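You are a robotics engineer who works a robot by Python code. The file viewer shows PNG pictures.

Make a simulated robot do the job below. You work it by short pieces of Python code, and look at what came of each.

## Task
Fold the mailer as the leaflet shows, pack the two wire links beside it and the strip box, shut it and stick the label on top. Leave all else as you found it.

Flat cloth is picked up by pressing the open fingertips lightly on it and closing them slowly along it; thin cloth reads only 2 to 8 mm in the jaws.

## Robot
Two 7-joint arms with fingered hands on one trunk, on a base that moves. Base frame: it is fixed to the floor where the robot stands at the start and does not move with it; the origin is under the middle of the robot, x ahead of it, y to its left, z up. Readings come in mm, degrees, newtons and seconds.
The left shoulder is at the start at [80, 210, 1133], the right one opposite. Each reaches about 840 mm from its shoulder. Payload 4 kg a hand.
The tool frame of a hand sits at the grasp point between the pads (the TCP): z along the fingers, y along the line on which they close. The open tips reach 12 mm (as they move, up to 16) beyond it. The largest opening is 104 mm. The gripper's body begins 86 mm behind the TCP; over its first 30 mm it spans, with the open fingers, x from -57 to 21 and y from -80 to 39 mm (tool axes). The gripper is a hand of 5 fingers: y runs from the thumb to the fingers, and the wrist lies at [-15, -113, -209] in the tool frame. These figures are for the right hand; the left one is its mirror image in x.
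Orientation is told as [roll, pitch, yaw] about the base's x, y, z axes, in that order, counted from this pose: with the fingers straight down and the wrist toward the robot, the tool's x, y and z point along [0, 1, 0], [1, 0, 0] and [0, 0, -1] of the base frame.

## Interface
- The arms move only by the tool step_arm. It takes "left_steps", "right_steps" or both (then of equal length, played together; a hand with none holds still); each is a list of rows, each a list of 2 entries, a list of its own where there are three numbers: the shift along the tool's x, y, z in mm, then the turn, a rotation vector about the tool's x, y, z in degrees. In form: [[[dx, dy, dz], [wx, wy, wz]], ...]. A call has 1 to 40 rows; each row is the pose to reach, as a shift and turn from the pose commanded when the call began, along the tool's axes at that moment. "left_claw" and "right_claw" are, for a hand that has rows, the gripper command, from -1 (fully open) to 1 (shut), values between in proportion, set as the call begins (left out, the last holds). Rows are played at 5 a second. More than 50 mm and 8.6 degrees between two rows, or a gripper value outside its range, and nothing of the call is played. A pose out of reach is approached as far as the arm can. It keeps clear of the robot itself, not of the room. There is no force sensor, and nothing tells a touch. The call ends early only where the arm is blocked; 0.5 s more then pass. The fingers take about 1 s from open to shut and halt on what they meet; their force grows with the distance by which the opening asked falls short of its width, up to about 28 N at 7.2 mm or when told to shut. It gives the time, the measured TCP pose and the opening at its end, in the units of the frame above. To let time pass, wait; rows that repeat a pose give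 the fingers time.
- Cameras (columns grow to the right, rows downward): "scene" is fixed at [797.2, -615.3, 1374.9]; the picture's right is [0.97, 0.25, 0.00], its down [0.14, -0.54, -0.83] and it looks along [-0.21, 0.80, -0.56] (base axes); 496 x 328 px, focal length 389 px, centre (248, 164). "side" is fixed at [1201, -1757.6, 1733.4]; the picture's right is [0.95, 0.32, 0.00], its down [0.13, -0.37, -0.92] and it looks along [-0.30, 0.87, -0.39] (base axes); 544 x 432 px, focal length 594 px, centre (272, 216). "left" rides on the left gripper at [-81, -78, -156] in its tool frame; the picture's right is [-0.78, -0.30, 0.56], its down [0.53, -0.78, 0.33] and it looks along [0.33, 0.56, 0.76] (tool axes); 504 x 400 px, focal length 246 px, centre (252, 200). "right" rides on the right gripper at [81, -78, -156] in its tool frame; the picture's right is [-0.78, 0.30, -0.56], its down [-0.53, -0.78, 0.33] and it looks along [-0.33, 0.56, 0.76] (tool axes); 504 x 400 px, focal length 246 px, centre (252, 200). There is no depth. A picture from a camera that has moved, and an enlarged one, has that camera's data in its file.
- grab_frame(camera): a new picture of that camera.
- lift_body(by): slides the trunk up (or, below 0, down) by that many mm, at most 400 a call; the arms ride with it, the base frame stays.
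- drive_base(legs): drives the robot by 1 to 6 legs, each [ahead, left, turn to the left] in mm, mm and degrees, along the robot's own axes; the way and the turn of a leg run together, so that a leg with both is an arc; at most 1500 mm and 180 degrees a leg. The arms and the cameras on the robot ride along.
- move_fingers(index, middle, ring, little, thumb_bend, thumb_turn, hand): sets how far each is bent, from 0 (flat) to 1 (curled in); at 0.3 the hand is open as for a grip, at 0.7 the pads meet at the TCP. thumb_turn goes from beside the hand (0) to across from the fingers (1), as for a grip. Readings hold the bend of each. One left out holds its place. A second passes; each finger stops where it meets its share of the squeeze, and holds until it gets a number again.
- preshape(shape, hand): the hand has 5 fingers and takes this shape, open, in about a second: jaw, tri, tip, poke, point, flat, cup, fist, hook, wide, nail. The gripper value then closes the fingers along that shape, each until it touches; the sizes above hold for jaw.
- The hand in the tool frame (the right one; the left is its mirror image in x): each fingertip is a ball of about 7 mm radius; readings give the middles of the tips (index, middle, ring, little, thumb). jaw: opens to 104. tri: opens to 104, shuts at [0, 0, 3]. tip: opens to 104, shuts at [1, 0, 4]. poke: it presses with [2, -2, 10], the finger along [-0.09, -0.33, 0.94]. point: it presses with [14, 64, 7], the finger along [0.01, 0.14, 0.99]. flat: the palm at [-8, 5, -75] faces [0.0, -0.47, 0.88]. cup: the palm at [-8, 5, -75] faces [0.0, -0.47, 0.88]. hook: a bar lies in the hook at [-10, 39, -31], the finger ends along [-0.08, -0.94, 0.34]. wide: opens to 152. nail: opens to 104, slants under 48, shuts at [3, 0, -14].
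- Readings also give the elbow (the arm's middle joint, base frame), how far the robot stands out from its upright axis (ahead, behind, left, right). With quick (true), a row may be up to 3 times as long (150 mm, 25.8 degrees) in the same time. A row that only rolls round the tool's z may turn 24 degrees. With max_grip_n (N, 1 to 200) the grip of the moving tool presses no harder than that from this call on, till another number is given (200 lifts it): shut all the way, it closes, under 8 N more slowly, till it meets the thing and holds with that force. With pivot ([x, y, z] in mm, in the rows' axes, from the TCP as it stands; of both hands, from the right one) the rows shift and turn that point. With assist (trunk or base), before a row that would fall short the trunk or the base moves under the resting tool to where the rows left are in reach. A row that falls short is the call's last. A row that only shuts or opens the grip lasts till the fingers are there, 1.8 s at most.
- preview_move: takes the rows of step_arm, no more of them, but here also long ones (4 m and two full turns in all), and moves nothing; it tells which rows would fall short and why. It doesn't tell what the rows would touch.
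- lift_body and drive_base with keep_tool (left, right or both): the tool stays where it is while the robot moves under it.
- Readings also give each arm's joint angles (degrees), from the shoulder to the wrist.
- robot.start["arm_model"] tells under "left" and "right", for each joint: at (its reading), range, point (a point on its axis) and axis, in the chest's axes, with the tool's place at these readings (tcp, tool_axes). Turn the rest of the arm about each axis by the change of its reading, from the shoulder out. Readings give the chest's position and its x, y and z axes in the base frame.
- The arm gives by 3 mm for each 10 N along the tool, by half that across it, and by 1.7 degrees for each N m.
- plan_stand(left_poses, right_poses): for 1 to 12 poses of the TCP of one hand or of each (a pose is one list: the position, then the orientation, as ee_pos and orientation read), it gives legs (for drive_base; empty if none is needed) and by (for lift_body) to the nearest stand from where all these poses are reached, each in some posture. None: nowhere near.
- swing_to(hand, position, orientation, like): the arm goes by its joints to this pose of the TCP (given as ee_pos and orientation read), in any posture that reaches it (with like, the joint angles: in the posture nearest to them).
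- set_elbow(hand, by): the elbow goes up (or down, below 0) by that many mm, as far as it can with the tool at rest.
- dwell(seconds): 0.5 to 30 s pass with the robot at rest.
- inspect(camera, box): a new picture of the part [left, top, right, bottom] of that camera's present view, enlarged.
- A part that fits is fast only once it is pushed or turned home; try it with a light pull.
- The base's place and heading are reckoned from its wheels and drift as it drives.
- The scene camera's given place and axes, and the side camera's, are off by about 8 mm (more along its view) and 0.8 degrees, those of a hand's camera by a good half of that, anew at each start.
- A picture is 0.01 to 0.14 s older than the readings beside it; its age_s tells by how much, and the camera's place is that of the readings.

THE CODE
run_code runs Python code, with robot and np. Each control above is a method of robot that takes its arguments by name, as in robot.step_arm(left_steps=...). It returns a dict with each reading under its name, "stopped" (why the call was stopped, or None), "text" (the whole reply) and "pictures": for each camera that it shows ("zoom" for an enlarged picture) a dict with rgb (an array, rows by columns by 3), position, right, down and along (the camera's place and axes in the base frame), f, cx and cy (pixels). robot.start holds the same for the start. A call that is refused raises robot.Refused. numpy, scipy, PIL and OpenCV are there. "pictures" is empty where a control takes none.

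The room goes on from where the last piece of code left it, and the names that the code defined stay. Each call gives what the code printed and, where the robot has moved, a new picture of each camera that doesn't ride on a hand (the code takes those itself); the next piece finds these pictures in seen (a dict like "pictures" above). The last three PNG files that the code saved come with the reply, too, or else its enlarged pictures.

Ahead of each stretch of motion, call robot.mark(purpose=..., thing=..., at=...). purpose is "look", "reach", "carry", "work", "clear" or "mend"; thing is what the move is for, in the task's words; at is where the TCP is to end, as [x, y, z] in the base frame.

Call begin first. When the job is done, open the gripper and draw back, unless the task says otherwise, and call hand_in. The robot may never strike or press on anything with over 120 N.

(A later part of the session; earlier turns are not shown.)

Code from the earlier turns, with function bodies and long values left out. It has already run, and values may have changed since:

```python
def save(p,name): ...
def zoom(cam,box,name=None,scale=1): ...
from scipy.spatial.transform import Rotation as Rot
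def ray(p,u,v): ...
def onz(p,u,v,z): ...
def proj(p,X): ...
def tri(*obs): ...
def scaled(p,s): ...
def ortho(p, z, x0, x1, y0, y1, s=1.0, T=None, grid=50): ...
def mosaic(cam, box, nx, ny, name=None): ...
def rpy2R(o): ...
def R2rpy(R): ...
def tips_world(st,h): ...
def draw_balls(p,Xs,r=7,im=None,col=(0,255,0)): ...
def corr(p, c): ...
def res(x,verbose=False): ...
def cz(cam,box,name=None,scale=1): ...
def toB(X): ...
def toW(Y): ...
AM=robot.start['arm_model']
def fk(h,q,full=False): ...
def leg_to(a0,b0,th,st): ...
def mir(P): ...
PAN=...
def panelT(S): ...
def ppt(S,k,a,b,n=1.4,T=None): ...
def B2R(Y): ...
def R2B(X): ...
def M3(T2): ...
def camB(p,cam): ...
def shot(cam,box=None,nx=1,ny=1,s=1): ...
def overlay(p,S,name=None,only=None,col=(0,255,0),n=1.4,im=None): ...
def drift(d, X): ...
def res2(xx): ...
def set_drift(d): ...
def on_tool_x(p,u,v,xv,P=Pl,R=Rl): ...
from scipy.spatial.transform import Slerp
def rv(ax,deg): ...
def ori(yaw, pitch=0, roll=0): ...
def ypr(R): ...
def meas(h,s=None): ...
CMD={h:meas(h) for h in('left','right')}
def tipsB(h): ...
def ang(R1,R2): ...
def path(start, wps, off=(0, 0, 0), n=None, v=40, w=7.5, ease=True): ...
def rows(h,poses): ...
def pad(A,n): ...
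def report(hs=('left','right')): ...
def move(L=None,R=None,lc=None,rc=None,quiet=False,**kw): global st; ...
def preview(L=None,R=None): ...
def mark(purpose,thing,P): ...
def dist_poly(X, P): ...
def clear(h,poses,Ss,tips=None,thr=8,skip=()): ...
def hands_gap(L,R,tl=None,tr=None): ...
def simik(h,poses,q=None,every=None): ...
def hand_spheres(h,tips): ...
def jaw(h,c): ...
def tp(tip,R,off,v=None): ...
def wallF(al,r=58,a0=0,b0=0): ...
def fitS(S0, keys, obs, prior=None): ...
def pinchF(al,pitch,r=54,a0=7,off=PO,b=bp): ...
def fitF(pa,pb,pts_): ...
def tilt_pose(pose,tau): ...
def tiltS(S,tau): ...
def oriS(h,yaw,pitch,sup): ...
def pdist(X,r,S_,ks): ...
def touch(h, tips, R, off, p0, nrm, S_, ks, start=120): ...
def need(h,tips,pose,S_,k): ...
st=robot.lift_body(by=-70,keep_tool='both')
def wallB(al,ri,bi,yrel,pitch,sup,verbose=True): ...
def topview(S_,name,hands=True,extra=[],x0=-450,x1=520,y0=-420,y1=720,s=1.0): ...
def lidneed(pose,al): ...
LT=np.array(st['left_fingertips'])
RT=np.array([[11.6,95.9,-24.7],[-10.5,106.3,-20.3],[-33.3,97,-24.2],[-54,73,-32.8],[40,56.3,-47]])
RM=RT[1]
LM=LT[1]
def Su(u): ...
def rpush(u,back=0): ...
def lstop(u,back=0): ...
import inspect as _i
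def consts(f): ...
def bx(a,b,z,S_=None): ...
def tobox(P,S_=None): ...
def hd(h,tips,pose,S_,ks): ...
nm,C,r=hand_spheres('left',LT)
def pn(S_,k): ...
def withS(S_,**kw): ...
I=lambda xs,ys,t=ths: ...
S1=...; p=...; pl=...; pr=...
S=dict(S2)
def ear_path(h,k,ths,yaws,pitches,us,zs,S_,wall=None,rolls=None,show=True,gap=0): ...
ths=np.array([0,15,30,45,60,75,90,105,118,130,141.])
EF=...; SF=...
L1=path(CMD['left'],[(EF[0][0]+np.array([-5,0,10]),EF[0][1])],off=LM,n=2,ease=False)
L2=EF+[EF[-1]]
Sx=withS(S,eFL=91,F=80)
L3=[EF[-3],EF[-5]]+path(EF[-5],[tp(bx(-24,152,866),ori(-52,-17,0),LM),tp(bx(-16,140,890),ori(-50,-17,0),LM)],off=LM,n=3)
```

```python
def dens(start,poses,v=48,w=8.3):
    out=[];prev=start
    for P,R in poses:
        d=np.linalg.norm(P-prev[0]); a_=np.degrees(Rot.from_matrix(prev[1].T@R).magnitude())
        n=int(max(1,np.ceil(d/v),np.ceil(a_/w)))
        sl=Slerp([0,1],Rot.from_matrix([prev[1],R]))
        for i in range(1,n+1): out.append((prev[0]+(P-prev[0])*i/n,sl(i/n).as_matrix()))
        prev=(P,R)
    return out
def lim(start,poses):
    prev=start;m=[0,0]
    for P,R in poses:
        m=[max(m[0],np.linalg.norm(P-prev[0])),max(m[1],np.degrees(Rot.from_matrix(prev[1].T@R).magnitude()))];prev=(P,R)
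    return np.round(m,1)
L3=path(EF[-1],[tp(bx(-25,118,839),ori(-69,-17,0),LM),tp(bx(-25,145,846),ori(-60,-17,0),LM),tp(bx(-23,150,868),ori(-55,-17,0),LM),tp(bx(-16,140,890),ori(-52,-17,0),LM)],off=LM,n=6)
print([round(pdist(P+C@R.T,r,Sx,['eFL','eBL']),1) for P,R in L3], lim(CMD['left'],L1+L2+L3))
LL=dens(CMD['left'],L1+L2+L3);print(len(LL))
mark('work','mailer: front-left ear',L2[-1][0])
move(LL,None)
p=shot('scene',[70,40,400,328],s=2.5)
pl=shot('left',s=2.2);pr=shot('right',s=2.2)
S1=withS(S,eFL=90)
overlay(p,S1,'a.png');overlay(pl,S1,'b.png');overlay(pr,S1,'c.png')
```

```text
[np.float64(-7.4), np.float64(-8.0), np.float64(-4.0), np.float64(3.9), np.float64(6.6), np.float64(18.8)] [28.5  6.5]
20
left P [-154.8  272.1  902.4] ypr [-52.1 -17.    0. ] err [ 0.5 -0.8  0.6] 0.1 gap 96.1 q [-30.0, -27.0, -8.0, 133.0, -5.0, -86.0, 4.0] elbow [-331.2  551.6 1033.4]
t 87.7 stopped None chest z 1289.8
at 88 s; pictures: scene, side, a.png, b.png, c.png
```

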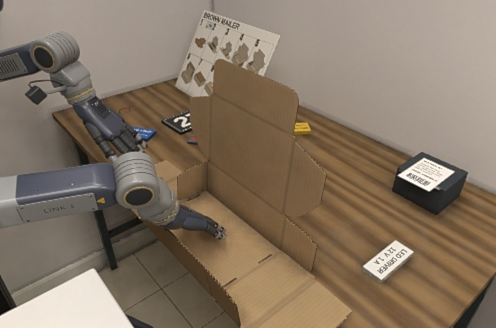

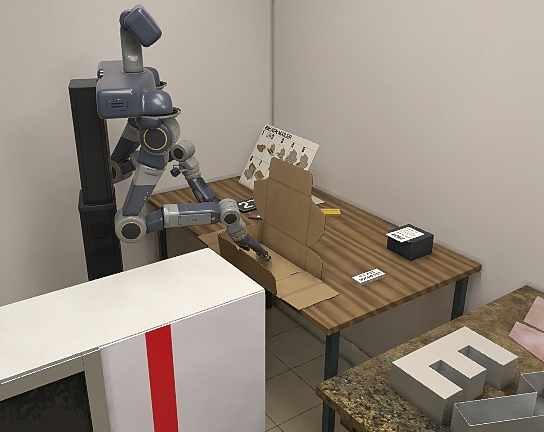

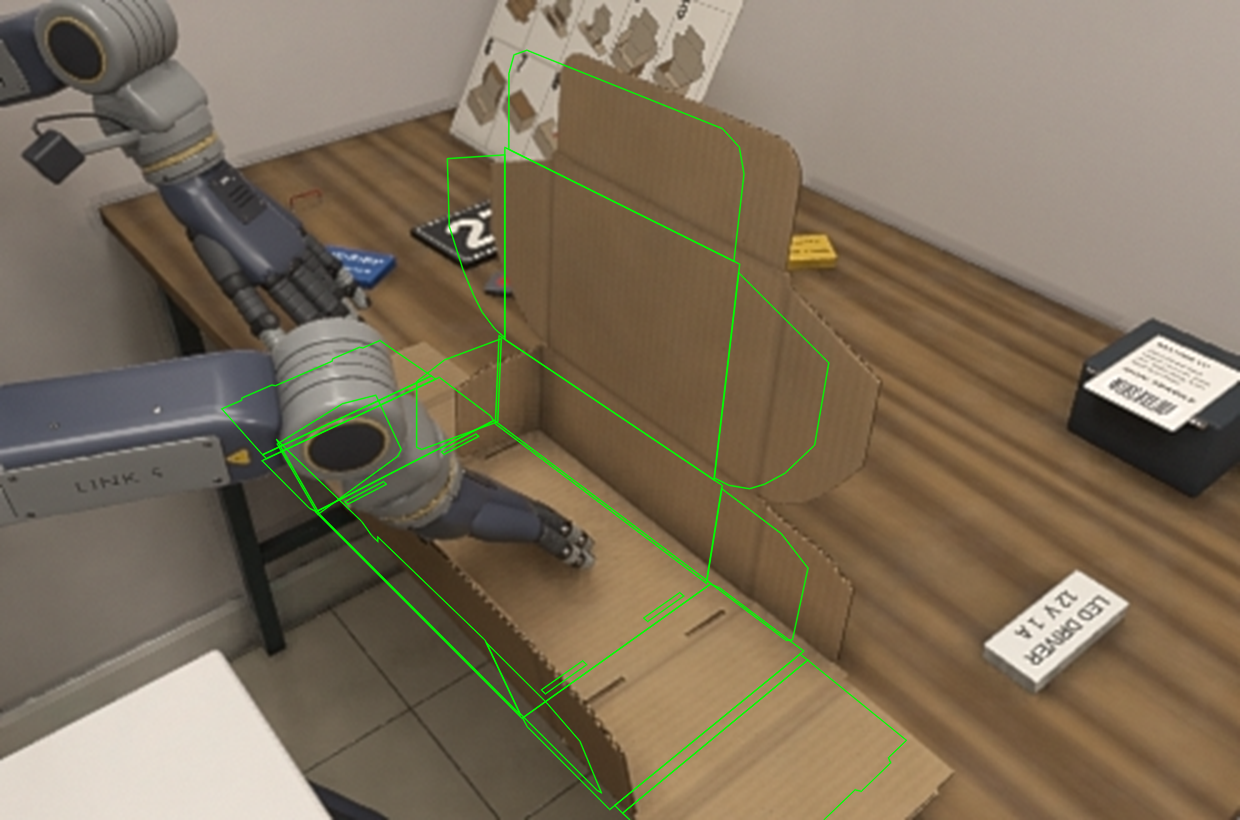

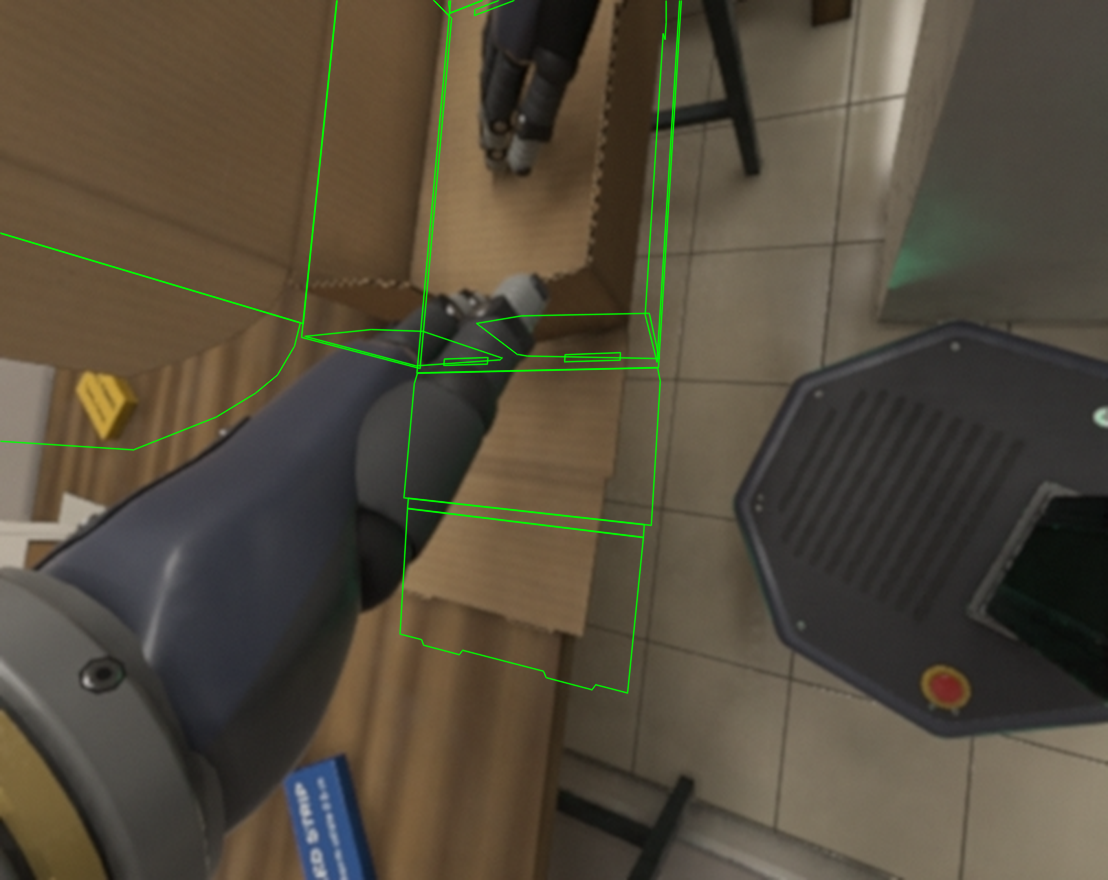

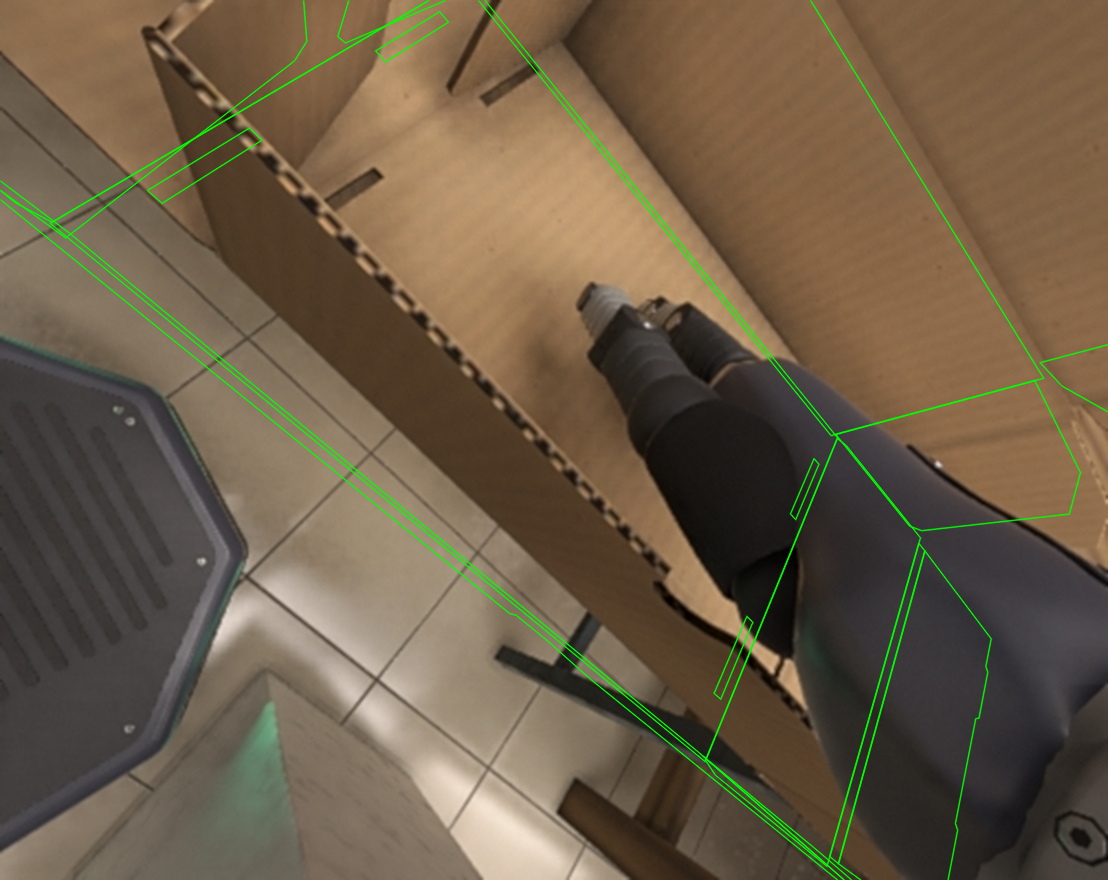

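```python
report()
print(np.round(CMD['right'][0],1),np.round(ypr(CMD['right'][1]),1))
print(np.round(tipsB('right'),1)); print(st['text'])
obs=[(p,'wR',308,-200,881,381),(p,'wR',248,-200,866,462),(p,'lid',342,122,555,160),(p,'eBR',156,-212,853,586),(p,'iR',80.6,-312.3,953,775),(p,'base',63.5,-126.4,723,612),(p,'base',28,-126.4,686,635),(p,'base',-28,-126.4,624,679),
(pr,'base',-28,126.4,379,174),(pr,'base',28,126.4,485,100),(pr,'eBL',91,212,450,90,0),(pr,'F',-174.2,130,150,33,0),(pr,'eFL',-89,207,388,45,0),(pl,'iL',-80.6,312.3,583,635)]
S2=fitS(withS(S1,a=-45,b=20,F=85,eFL=70),['a','b','yaw','B','lid','eBL','F','eFL'],obs)
overlay(p,S2,'a.png');overlay(pl,S2,'b.png');overlay(pr,S2,'c.png')
```

```text
left P [-154.8  272.1  902.4] ypr [-52.1 -17.    0. ] err [ 0.5 -0.8  0.6] 0.1 gap 96.1 q [-30.0, -27.0, -8.0, 133.0, -5.0, -86.0, 4.0] elbow [-331.2  551.6 1033.4]
right P [-123.4   20.2  789.1] ypr [ 11.8 -11.8  -0.5] err [ 1.7 -1.6  3.6] 2.3 gap 96.0 q [18.0, -17.0, -18.0, 104.0, 8.0, -66.0, -35.0] elbow [-468.5   98.7 1009.3]
t 87.7 stopped None chest z 1289.8
[-125.1   21.8  785.5] [ 12. -14.   0.]
[[-29.   51.5 793.5]
 [-15.8  33.  786.5]
 [-18.8   7.6 793. ]
 [-36.  -17.4 807.2]
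 [-67.6  73.1 823.2]]
clock: 87.7
left_ee_pos: [305.6, -5.7, 902.4]
left_orientation: [0.0, 17.0, 2.3]
left_finger_gap: 96.1
left_shape: flat
left_bend: [0.0, 0.0, 0.01, 0.0, 0.32, 0.0]
left_fingertips: [[-12.4, 96.5, -24.3], [10.4, 106.2, -20.2], [32.9, 93.6, -19.8], [55.2, 75.5, -36.0], [-40.6, 56.8, -47.0]]
left_joint angles: [-29.7, -26.9, -7.9, 133.1, -4.9, -86.3, 3.5]
left_elbow: [-24.3, 13.3, 1033.4]
right_ee_pos: [528.8, -126.7, 789.1]
right_orientation: [-0.5, 11.8, 66.1]
right_finger_gap: 96.0
right_shape: flat
right_bend: [0.0, 0.0, 0.0, 0.02, 0.7, 0.0]
right_fingertips: [[11.4, 95.8, -24.6], [-9.4, 106.2, -19.4], [-33.7, 97.0, -24.0], [-54.8, 72.6, -33.2], [40.1, 57.0, -47.1]]
right_joint angles: [17.7, -17.4, -18.4, 104.4, 8.3, -66.5, -35.1]
right_elbow: [264.2, -361.8, 1009.3]
left joints allow a turn about the tool's z of: [60.0, -80.0]
trunk travel left (down, up): [-666.0, 174.0]
robot x, y, heading: [181.9, -197.9, 34.4]
stands out: [441.0, 270.0, 358.0, 291.0]
chest position: [179.5, -196.1, 1289.8]
chest axes: [[0.8259, 0.5638, 0.0002], [-0.5638, 0.8259, -0.0001], [-0.0002, 0.0, 1.0]]
{'a': -39.3, 'b': 28.0, 'yaw': 0.4, 'F': 83.1, 'B': 82.2, 'lid': 2.6, 'wL': 0, 'eBL': 89.4, 'eFL': 80.1} res [1.9, 3.6, 6.7, 4.6, 4.9, 2.5, 2.0, 1.9, 1.7, 2.9, 0.2, 1.5, 42.1, 4.4]
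at 88 s; pictures: a.png, b.png, c.png
```

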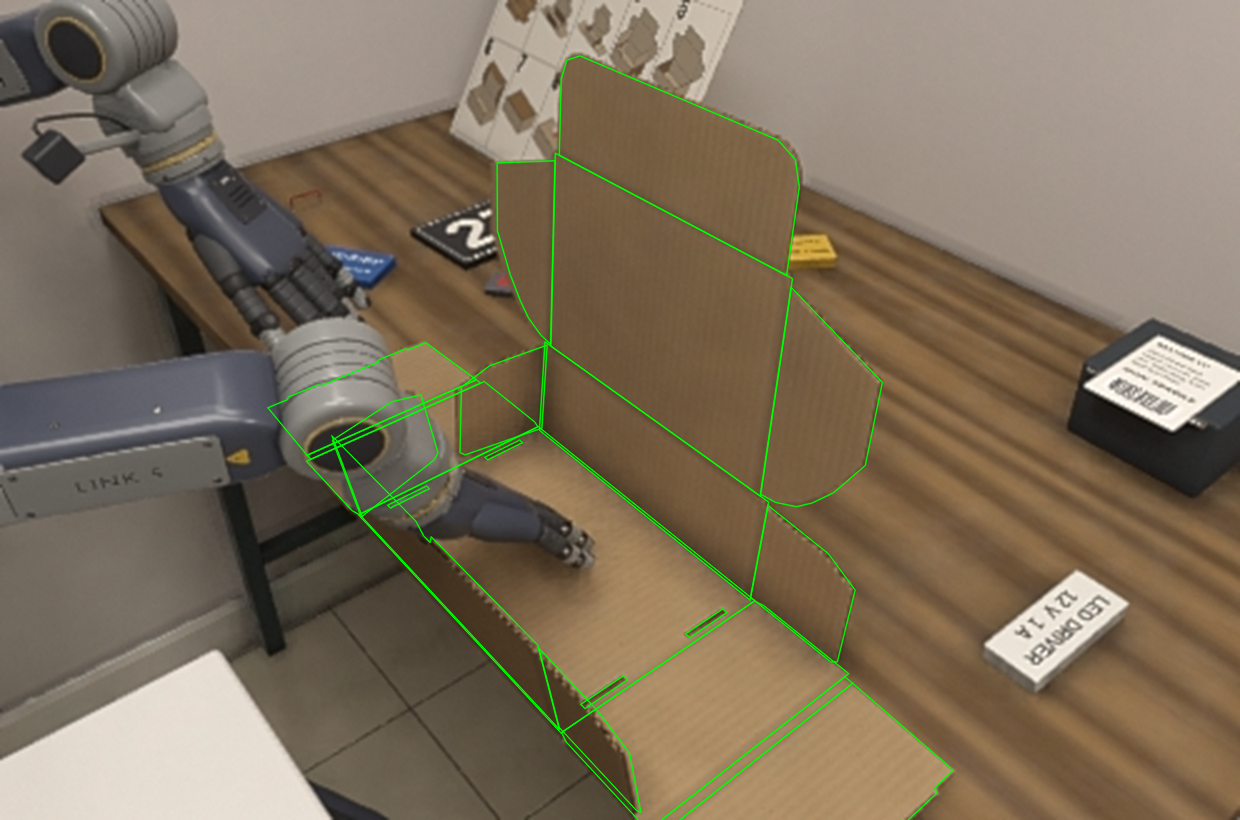

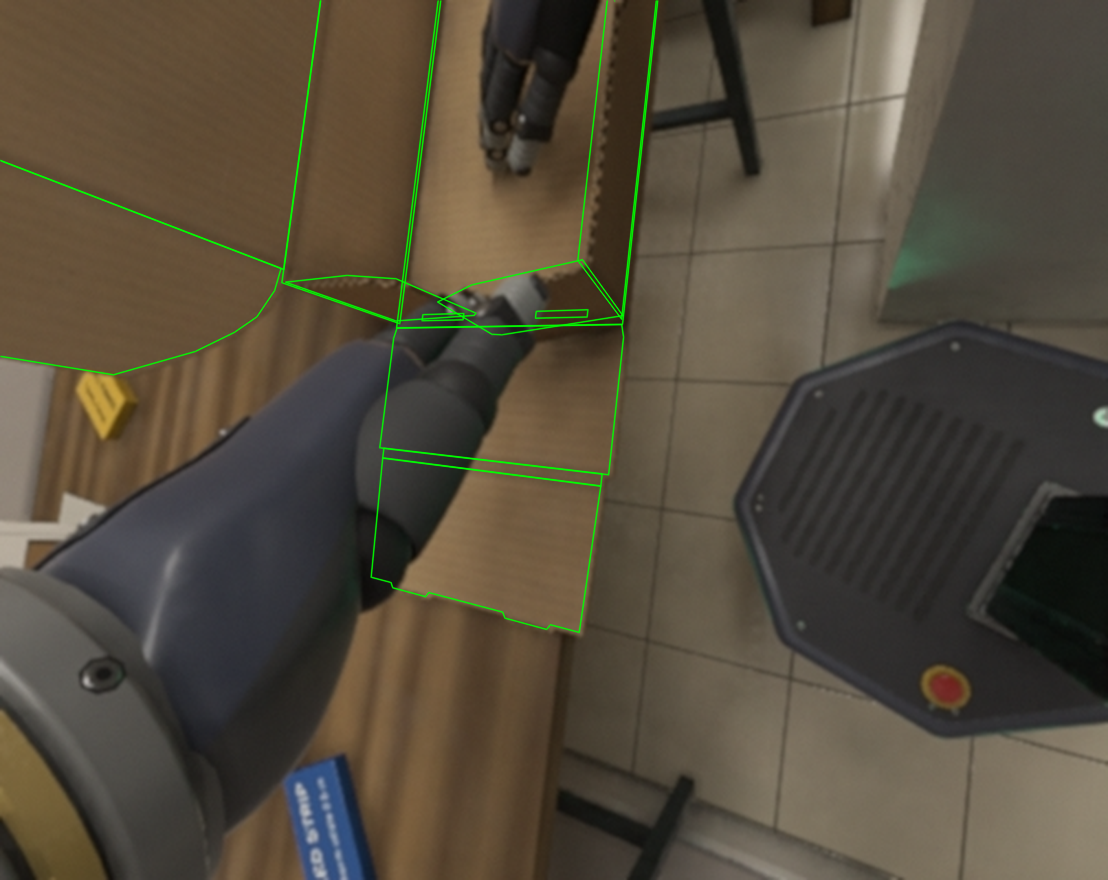

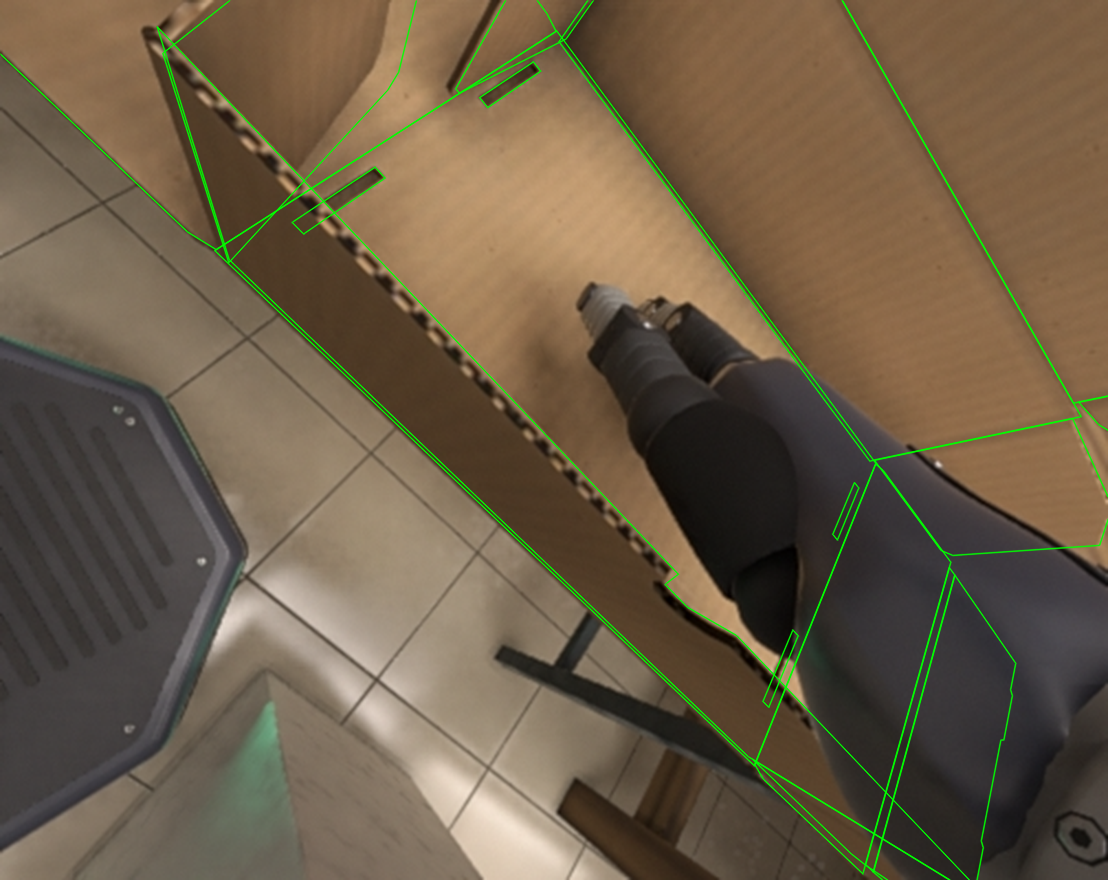

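```python
obs[12]=(pr,'eFL',-89,207,377,68,0)
obs+= [(pl,'F',-174.2,130,590,266,0),(pr,'F',-174.2,10,665,570,0)]
S2=fitS(S2,['a','b','yaw','B','lid','eBL','F','eFL'],obs)
S=dict(S2)
clear('right',[meas('right')],[S],tips=RT,skip=('base','table'),thr=30)
print(tobox(tipsB('right')[1]), tobox(tipsB('left')[1]))
ths=np.array([70,82,94,106,118,130,141.])
I=lambda xs,ys: np.interp(ths,xs,ys)
EF,SF=ear_path('left','eFL',ths,I([70,141],[-52,-80]),I([0,141],[-17,-17]),I([70,141],[52,52]),I([0,141],[60,60]),S,wall=I([70,141],[83,82]))
clear('left',EF,SF,tips=LT,skip=('eFL',))
print([round(pdist(P+C@R.T,r,s_,['eBL']),1) for (P,R),s_ in zip(EF,SF)])
simik('left',EF,every=3)
print(robot.start['arm_model']['left'])
```

```text
{'a': -38.9, 'b': 28.4, 'yaw': 0.4, 'F': 82.8, 'B': 82.5, 'lid': 2.3, 'wL': 0, 'eBL': 89.6, 'eFL': 77.4} res [1.4, 3.4, 7.0, 4.1, 5.3, 2.7, 1.8, 2.2, 3.1, 1.8, 0.4, 5.5, 8.4, 4.9, 10.2, 12.0]
right near: {'F': (1.6, 'thumb', 0)}
[ 23.1   4.4 786.5] [-40.5 165.5 890.7]
70.0 index_tip u 43 z 849 tip [-34. 162. 843.]
82.0 index_tip u 49 z 848 tip [-24. 152. 842.]
94.0 index_tip u 51 z 848 tip [-19. 140. 842.]
106.0 index_tip u 52 z 848 tip [-19. 127. 842.]
118.0 index_tip u 52 z 848 tip [-21. 114. 841.]
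130.0 index_tip u 52 z 847 tip [-26. 102. 841.]
141.0 index_tip u 52 z 846 tip [-32.  92. 840.]
left near: {'eBL': (-0.4, 'little_tip', 5), 'F': (6.2, 'thumb_tip', 6)}
[np.float64(47.6), np.float64(33.7), np.float64(21.7), np.float64(9.7), np.float64(7.7), np.float64(-0.4), np.float64(2.5)]
left 0 q [-29.0, -28.0, -7.0, 124.0, -4.0, -77.0, 4.0] elb [-337.4  554.5 1033. ] wr [-167.1  312.8 1087.9] e 0.0
left 3 q [-30.0, -17.0, 1.0, 118.0, 6.0, -82.0, -16.0] elb [-306.9  518.3 1009.7] wr [-118.1  297.3 1086.7] e 0.0
left 6 q [-32.0, -10.0, 3.0, 113.0, 11.0, -86.0, -29.0] elb [-282.7  491.1  998.2] wr [ -95.5  272.6 1085.2] e 0.0
{'at': [2.9, 29.25, 1.31, 119.51, 2.07, -111.77, -2.85], 'range': [[-107.0, 107.0], [-66.0, 124.0], [-147.0, 147.0], [2.0, 147.0], [-164.0, 164.0], [-115.0, 115.0], [-172.0, 172.0]], 'point': [[77.5, 210.1, 70.2], [77.7, 210.1, 0.2], [121.7, 212.3, -78.2], [207.2, 216.1, -271.0], [239.6, 219.5, -178.5], [344.6, 228.9, -3.9], [386.9, 228.9, -59.7]], 'axis': [[-0.0021, 0.0001, 1.0], [0.0507, -0.9987, 0.0002], [-0.4897, -0.0247, 0.8715], [0.0706, -0.9974, 0.0114], [-0.515, -0.0462, -0.8559], [0.0396, -0.9988, 0.0301], [-0.6042, 0.0, 0.7968]], 'slides': [False, False, False, False, False, False, False], 'tcp': [458.7, 213.9, -212.8], 'tool_axes': [[0.0, 1.0, -0.0001], [1.0, 0.0, 0.003], [0.003, -0.0001, -1.0]]}
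at 88 s; pictures: none, as the robot has not moved
```

```python
Rpin=tp(np.array([-18.8,34.5,773.0]),ori(12,-21,0),RM)
R1=path(CMD['right'],[Rpin],off=RM,n=3)
Sx=dict(S)
L1=path(CMD['left'],[tp(bx(-42,172,868),ori(-52,-17,0),LM),(EF[0][0]+np.array([0,3,0]),EF[0][1])],off=LM,n=3)
print([round(pdist(P+C@R.T,r,Sx,['eFL']),1) for P,R in L1])
mark('mend','mailer: front-left ear',EF[-1][0])
move(dens(CMD['left'],L1+EF[1:4]),R1)
print(np.round(np.array(st['left_fingertips'])-LT,1).tolist(), np.round(tipsB('right')[1],1))
p=shot('scene',[70,40,400,328],s=2.5)
pl=shot('left',s=2.2);pr=shot('right',s=2.2)
S1=SF[3]
overlay(p,S1,'a.png');overlay(pl,S1,'b.png');overlay(pr,S1,'c.png')
```

```text
[np.float64(19.4), np.float64(15.5), np.float64(8.4)]
left P [-110.9  247.4  852. ] ypr [-66.  -17.    0.3] err [ 1.4 -0.6 -1.4] 0.4 gap 0.0 q [-30.0, -18.0, 1.0, 119.0, 6.0, -81.0, -16.0] elbow [-304.2  517.5 1012.4]
right P [-121.9   22.1  799.2] ypr [ 11.6 -17.5  -0.9] err [ 3.3 -0.5  7.1] 3.6 gap 96.0 q [17.0, -13.0, -22.0, 104.0, 4.0, -74.0, -28.0] elbow [-450.7   81.6 1001.4]
t 89.3 stopped None chest z 1289.8
[[0.6, -1.4, 0.0], [-0.7, 0.7, -0.3], [-0.3, -3.7, 4.7], [0.0, 0.0, 0.0], [0.2, -0.4, -0.2]] [-14.   34.  787.1]
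at 89 s; pictures: scene, side, a.png, b.png, c.png
```

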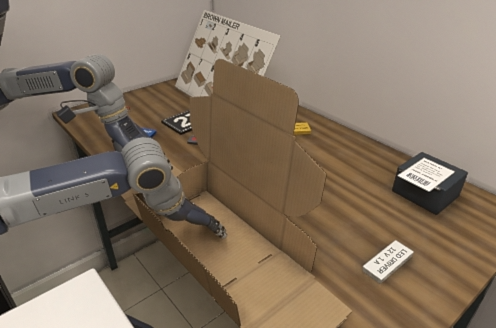

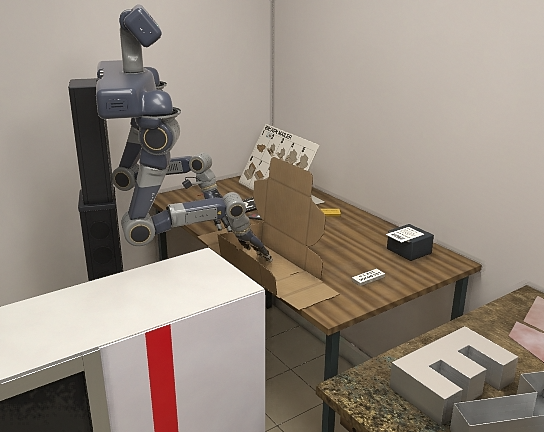

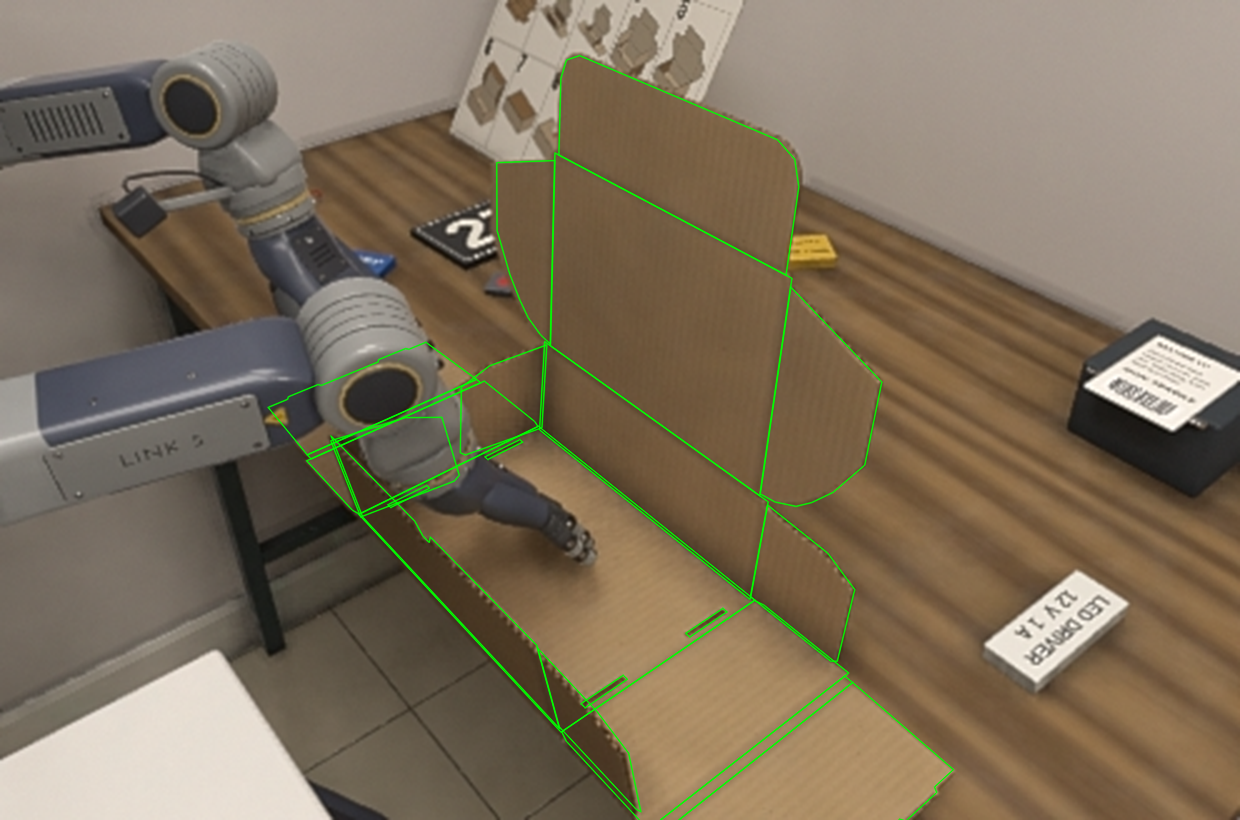

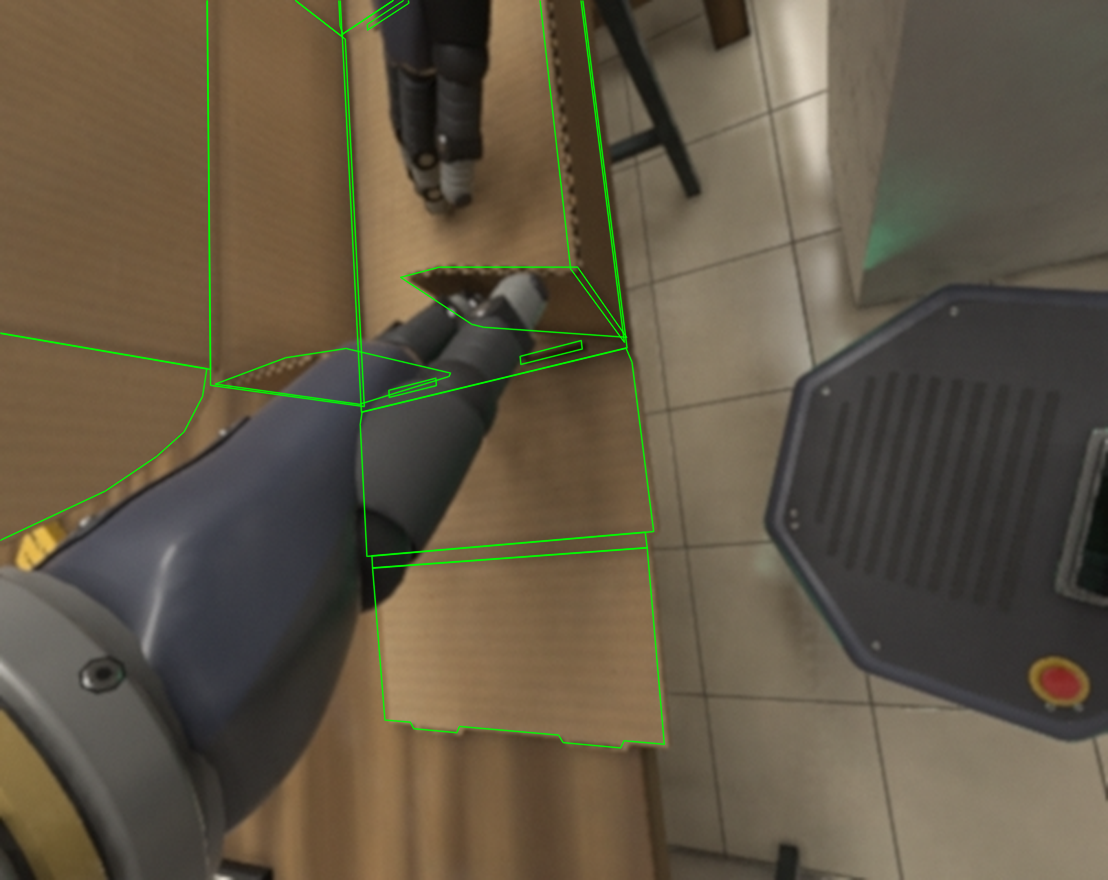

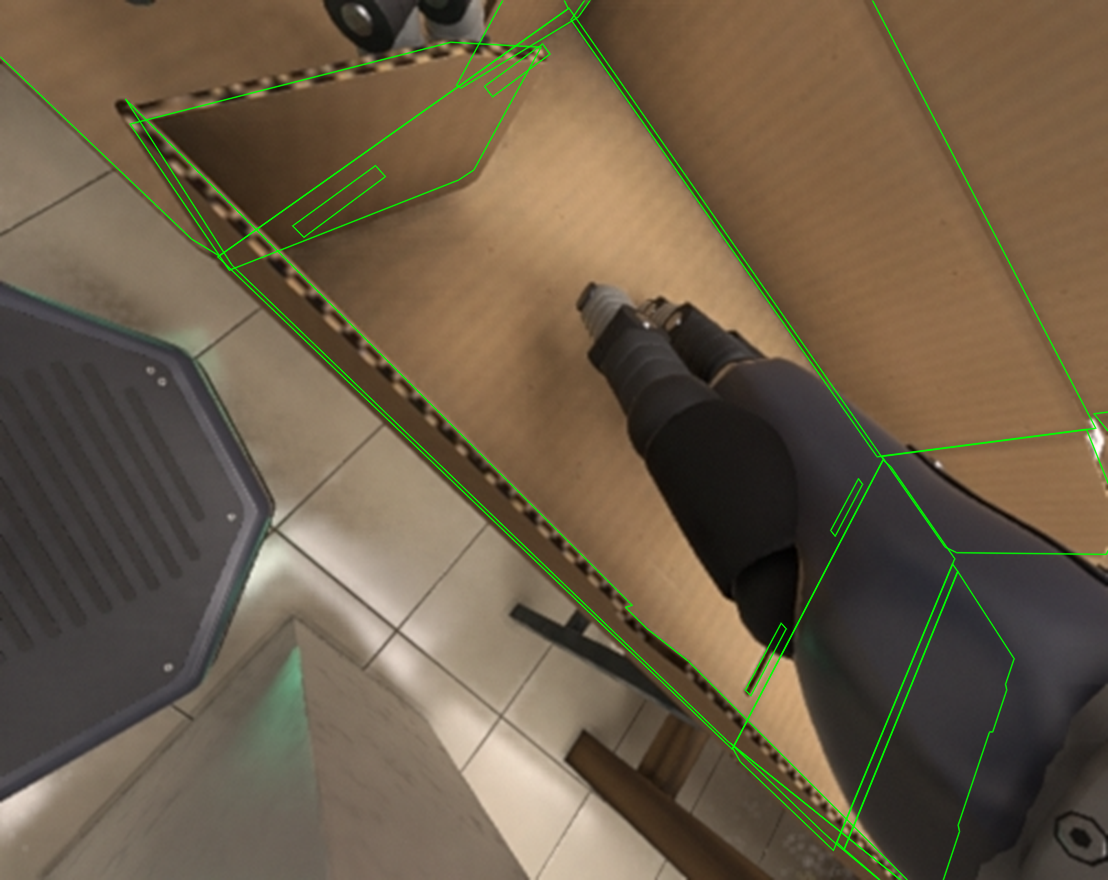

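```python
ths=np.array([106,119,131,142.5])
EF,SF=ear_path('left','eFL',ths,I([70,141],[-52,-80]),I([0,141],[-17,-17]),I([70,141],[52,52]),I([0,141],[60,60]),S,wall=I([70,141],[83,81]))
L3=path(EF[-1],[tp(bx(-24,118,841),ori(-71,-17,0),LM),tp(bx(-23,146,846),ori(-63,-17,0),LM),tp(bx(-21,151,868),ori(-59,-17,0),LM),tp(bx(-14,138,890),ori(-57,-17,0),LM)],off=LM,n=6)
mark('work','mailer: front-left ear',EF[-1][0])
move(dens(CMD['left'],EF[1:]+[EF[-1]]+L3),[CMD['right']])
p=shot('scene',[70,40,400,328],s=2.5)
pl=shot('left',s=2.2);pr=shot('right',s=2.2)
S1=withS(S,eFL=90,F=80)
overlay(p,S1,'a.png');overlay(pl,S1,'b.png');overlay(pr,S1,'c.png')
```

```text
106.0 index_tip u 52 z 848 tip [-19. 127. 842.]
119.0 index_tip u 52 z 848 tip [-22. 113. 842.]
131.0 index_tip u 52 z 848 tip [-27. 101. 841.]
142.5 index_tip u 52 z 847 tip [-34.  91. 840.]
left P [-121.   248.2  902.9] ypr [-57.  -16.8   0.4] err [ 0.2 -1.6  1.1] 0.4 gap 0.0 q [-29.0, -16.0, -4.0, 128.0, 0.0, -92.0, -4.0] elbow [-301.3  509.5 1008. ]
right P [-121.2   22.1  799.5] ypr [ 11.8 -17.5  -0.9] err [ 4.  -0.5  7.4] 3.6 gap 96.0 q [16.0, -13.0, -22.0, 104.0, 4.0, -74.0, -28.0] elbow [-449.    84.6 1001.1]
t 91.8 stopped None chest z 1289.8
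at 92 s; pictures: scene, side, a.png, b.png, c.png
```

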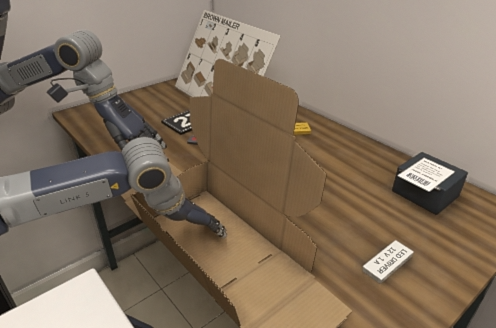

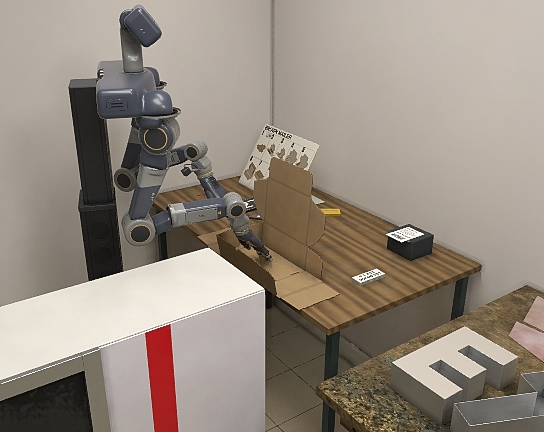

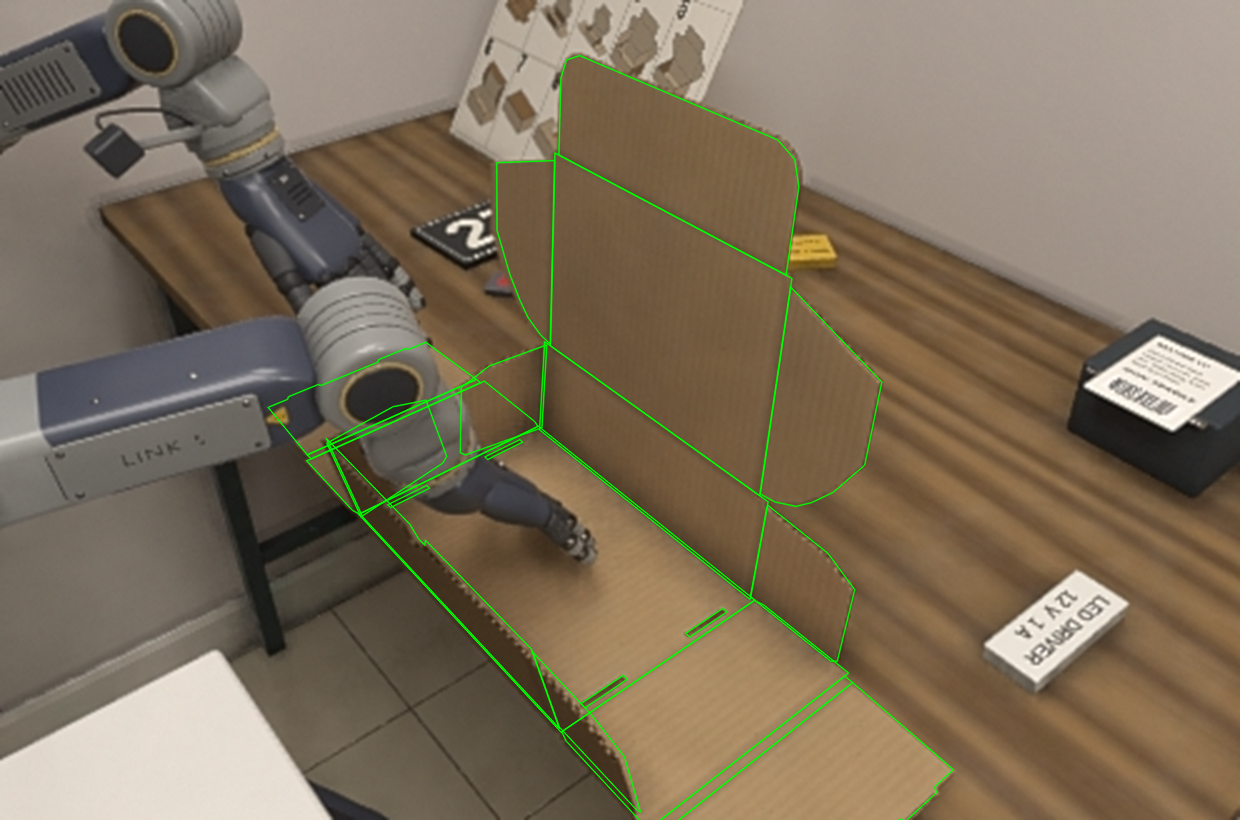

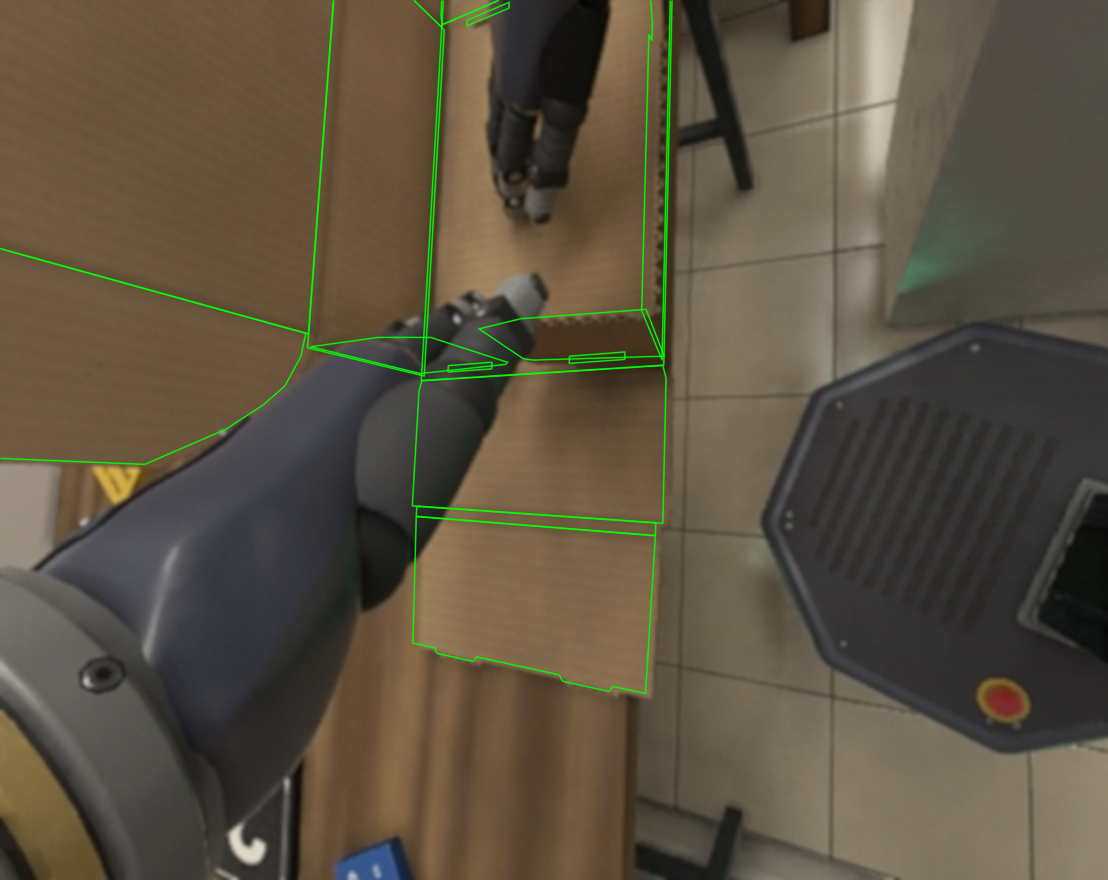

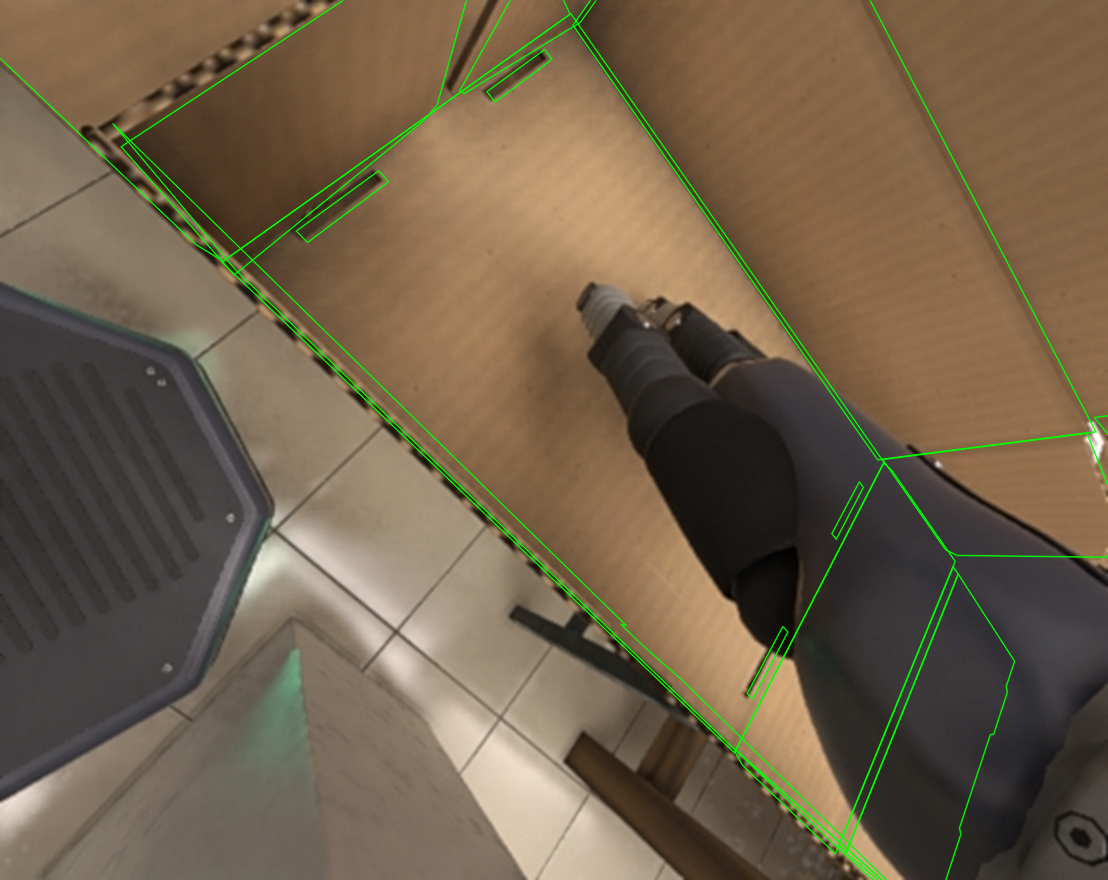

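```python
obs=[(pr,'F',-174.2,130,88,131,0),(pl,'F',-174.2,130,662,314,0),(pr,'eFL',-91,210,437,108,0),(pr,'eFL',-168,170,300,12,0)]
S=fitS(withS(S,eFL=90,F=78),['F','eFL'],obs[:3])
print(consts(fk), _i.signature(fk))
def armpts(h,q):
    AMh=AM[h]
    return AMh
out=simik('right',[CMD['right']]); print(type(out),len(out),out[0] if not isinstance(out[0],np.ndarray) else out[0])
for yaw in (-15,0,15):
  for pit in (-8,-15,-22):
    pose=tp(np.array([-122,-180,757.]),ori(yaw,pit,0),RM)
    print(yaw,pit,end=' ');clear('right',[pose],[S],tips=RT,skip=('table','oR','sR','iR'),thr=40);simik('right',path(CMD['right'],[pose],off=RM)[-1:] ,q=None)
```

```text
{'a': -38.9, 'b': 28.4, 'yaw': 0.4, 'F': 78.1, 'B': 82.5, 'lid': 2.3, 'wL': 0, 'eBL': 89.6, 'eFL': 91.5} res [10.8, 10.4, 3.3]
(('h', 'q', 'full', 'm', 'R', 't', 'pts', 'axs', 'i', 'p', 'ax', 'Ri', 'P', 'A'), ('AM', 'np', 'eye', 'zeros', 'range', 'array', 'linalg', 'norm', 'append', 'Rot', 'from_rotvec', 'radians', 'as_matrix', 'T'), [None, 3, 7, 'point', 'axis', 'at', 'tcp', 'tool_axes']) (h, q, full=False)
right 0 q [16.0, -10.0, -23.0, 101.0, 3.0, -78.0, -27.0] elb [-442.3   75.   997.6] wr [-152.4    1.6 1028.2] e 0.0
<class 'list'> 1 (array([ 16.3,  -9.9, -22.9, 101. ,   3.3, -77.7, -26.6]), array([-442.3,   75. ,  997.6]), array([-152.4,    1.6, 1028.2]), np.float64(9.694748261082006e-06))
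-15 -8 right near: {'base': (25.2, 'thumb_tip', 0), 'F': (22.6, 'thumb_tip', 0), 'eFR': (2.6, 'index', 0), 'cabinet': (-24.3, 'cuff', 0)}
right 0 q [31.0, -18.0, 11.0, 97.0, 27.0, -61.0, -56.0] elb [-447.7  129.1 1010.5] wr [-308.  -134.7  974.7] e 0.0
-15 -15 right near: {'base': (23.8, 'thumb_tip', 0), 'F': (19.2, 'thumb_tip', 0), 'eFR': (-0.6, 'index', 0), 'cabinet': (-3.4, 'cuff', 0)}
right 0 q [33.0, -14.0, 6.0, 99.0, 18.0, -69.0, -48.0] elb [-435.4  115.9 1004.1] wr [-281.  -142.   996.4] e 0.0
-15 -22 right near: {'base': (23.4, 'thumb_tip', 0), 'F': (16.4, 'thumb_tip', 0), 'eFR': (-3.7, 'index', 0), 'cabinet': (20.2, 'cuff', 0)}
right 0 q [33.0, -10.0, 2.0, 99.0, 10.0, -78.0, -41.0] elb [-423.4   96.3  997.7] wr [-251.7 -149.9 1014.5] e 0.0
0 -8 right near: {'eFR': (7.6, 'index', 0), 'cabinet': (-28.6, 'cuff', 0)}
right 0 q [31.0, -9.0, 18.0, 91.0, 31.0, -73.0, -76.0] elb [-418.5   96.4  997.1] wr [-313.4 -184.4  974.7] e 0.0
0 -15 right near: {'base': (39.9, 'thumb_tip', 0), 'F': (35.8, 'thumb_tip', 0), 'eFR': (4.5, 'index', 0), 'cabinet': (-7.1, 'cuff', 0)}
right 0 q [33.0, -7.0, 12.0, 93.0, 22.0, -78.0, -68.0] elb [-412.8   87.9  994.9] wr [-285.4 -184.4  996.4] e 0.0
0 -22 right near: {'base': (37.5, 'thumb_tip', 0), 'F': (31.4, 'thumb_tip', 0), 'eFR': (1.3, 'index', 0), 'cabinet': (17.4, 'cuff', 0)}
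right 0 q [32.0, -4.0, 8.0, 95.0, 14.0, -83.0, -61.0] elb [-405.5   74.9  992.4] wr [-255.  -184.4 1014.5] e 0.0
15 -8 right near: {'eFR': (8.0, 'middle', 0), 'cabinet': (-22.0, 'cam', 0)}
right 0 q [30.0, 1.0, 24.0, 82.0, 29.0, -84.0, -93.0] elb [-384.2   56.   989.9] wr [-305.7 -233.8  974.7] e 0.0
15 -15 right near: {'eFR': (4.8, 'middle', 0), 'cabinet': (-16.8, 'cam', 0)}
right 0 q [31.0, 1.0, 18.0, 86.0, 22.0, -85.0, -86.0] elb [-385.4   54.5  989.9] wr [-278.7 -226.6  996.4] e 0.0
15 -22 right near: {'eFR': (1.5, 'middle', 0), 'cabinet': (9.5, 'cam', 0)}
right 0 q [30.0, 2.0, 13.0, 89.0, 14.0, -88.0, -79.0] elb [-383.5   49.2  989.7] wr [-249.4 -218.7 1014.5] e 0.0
at 92 s; pictures: none, as the robot has not moved
```

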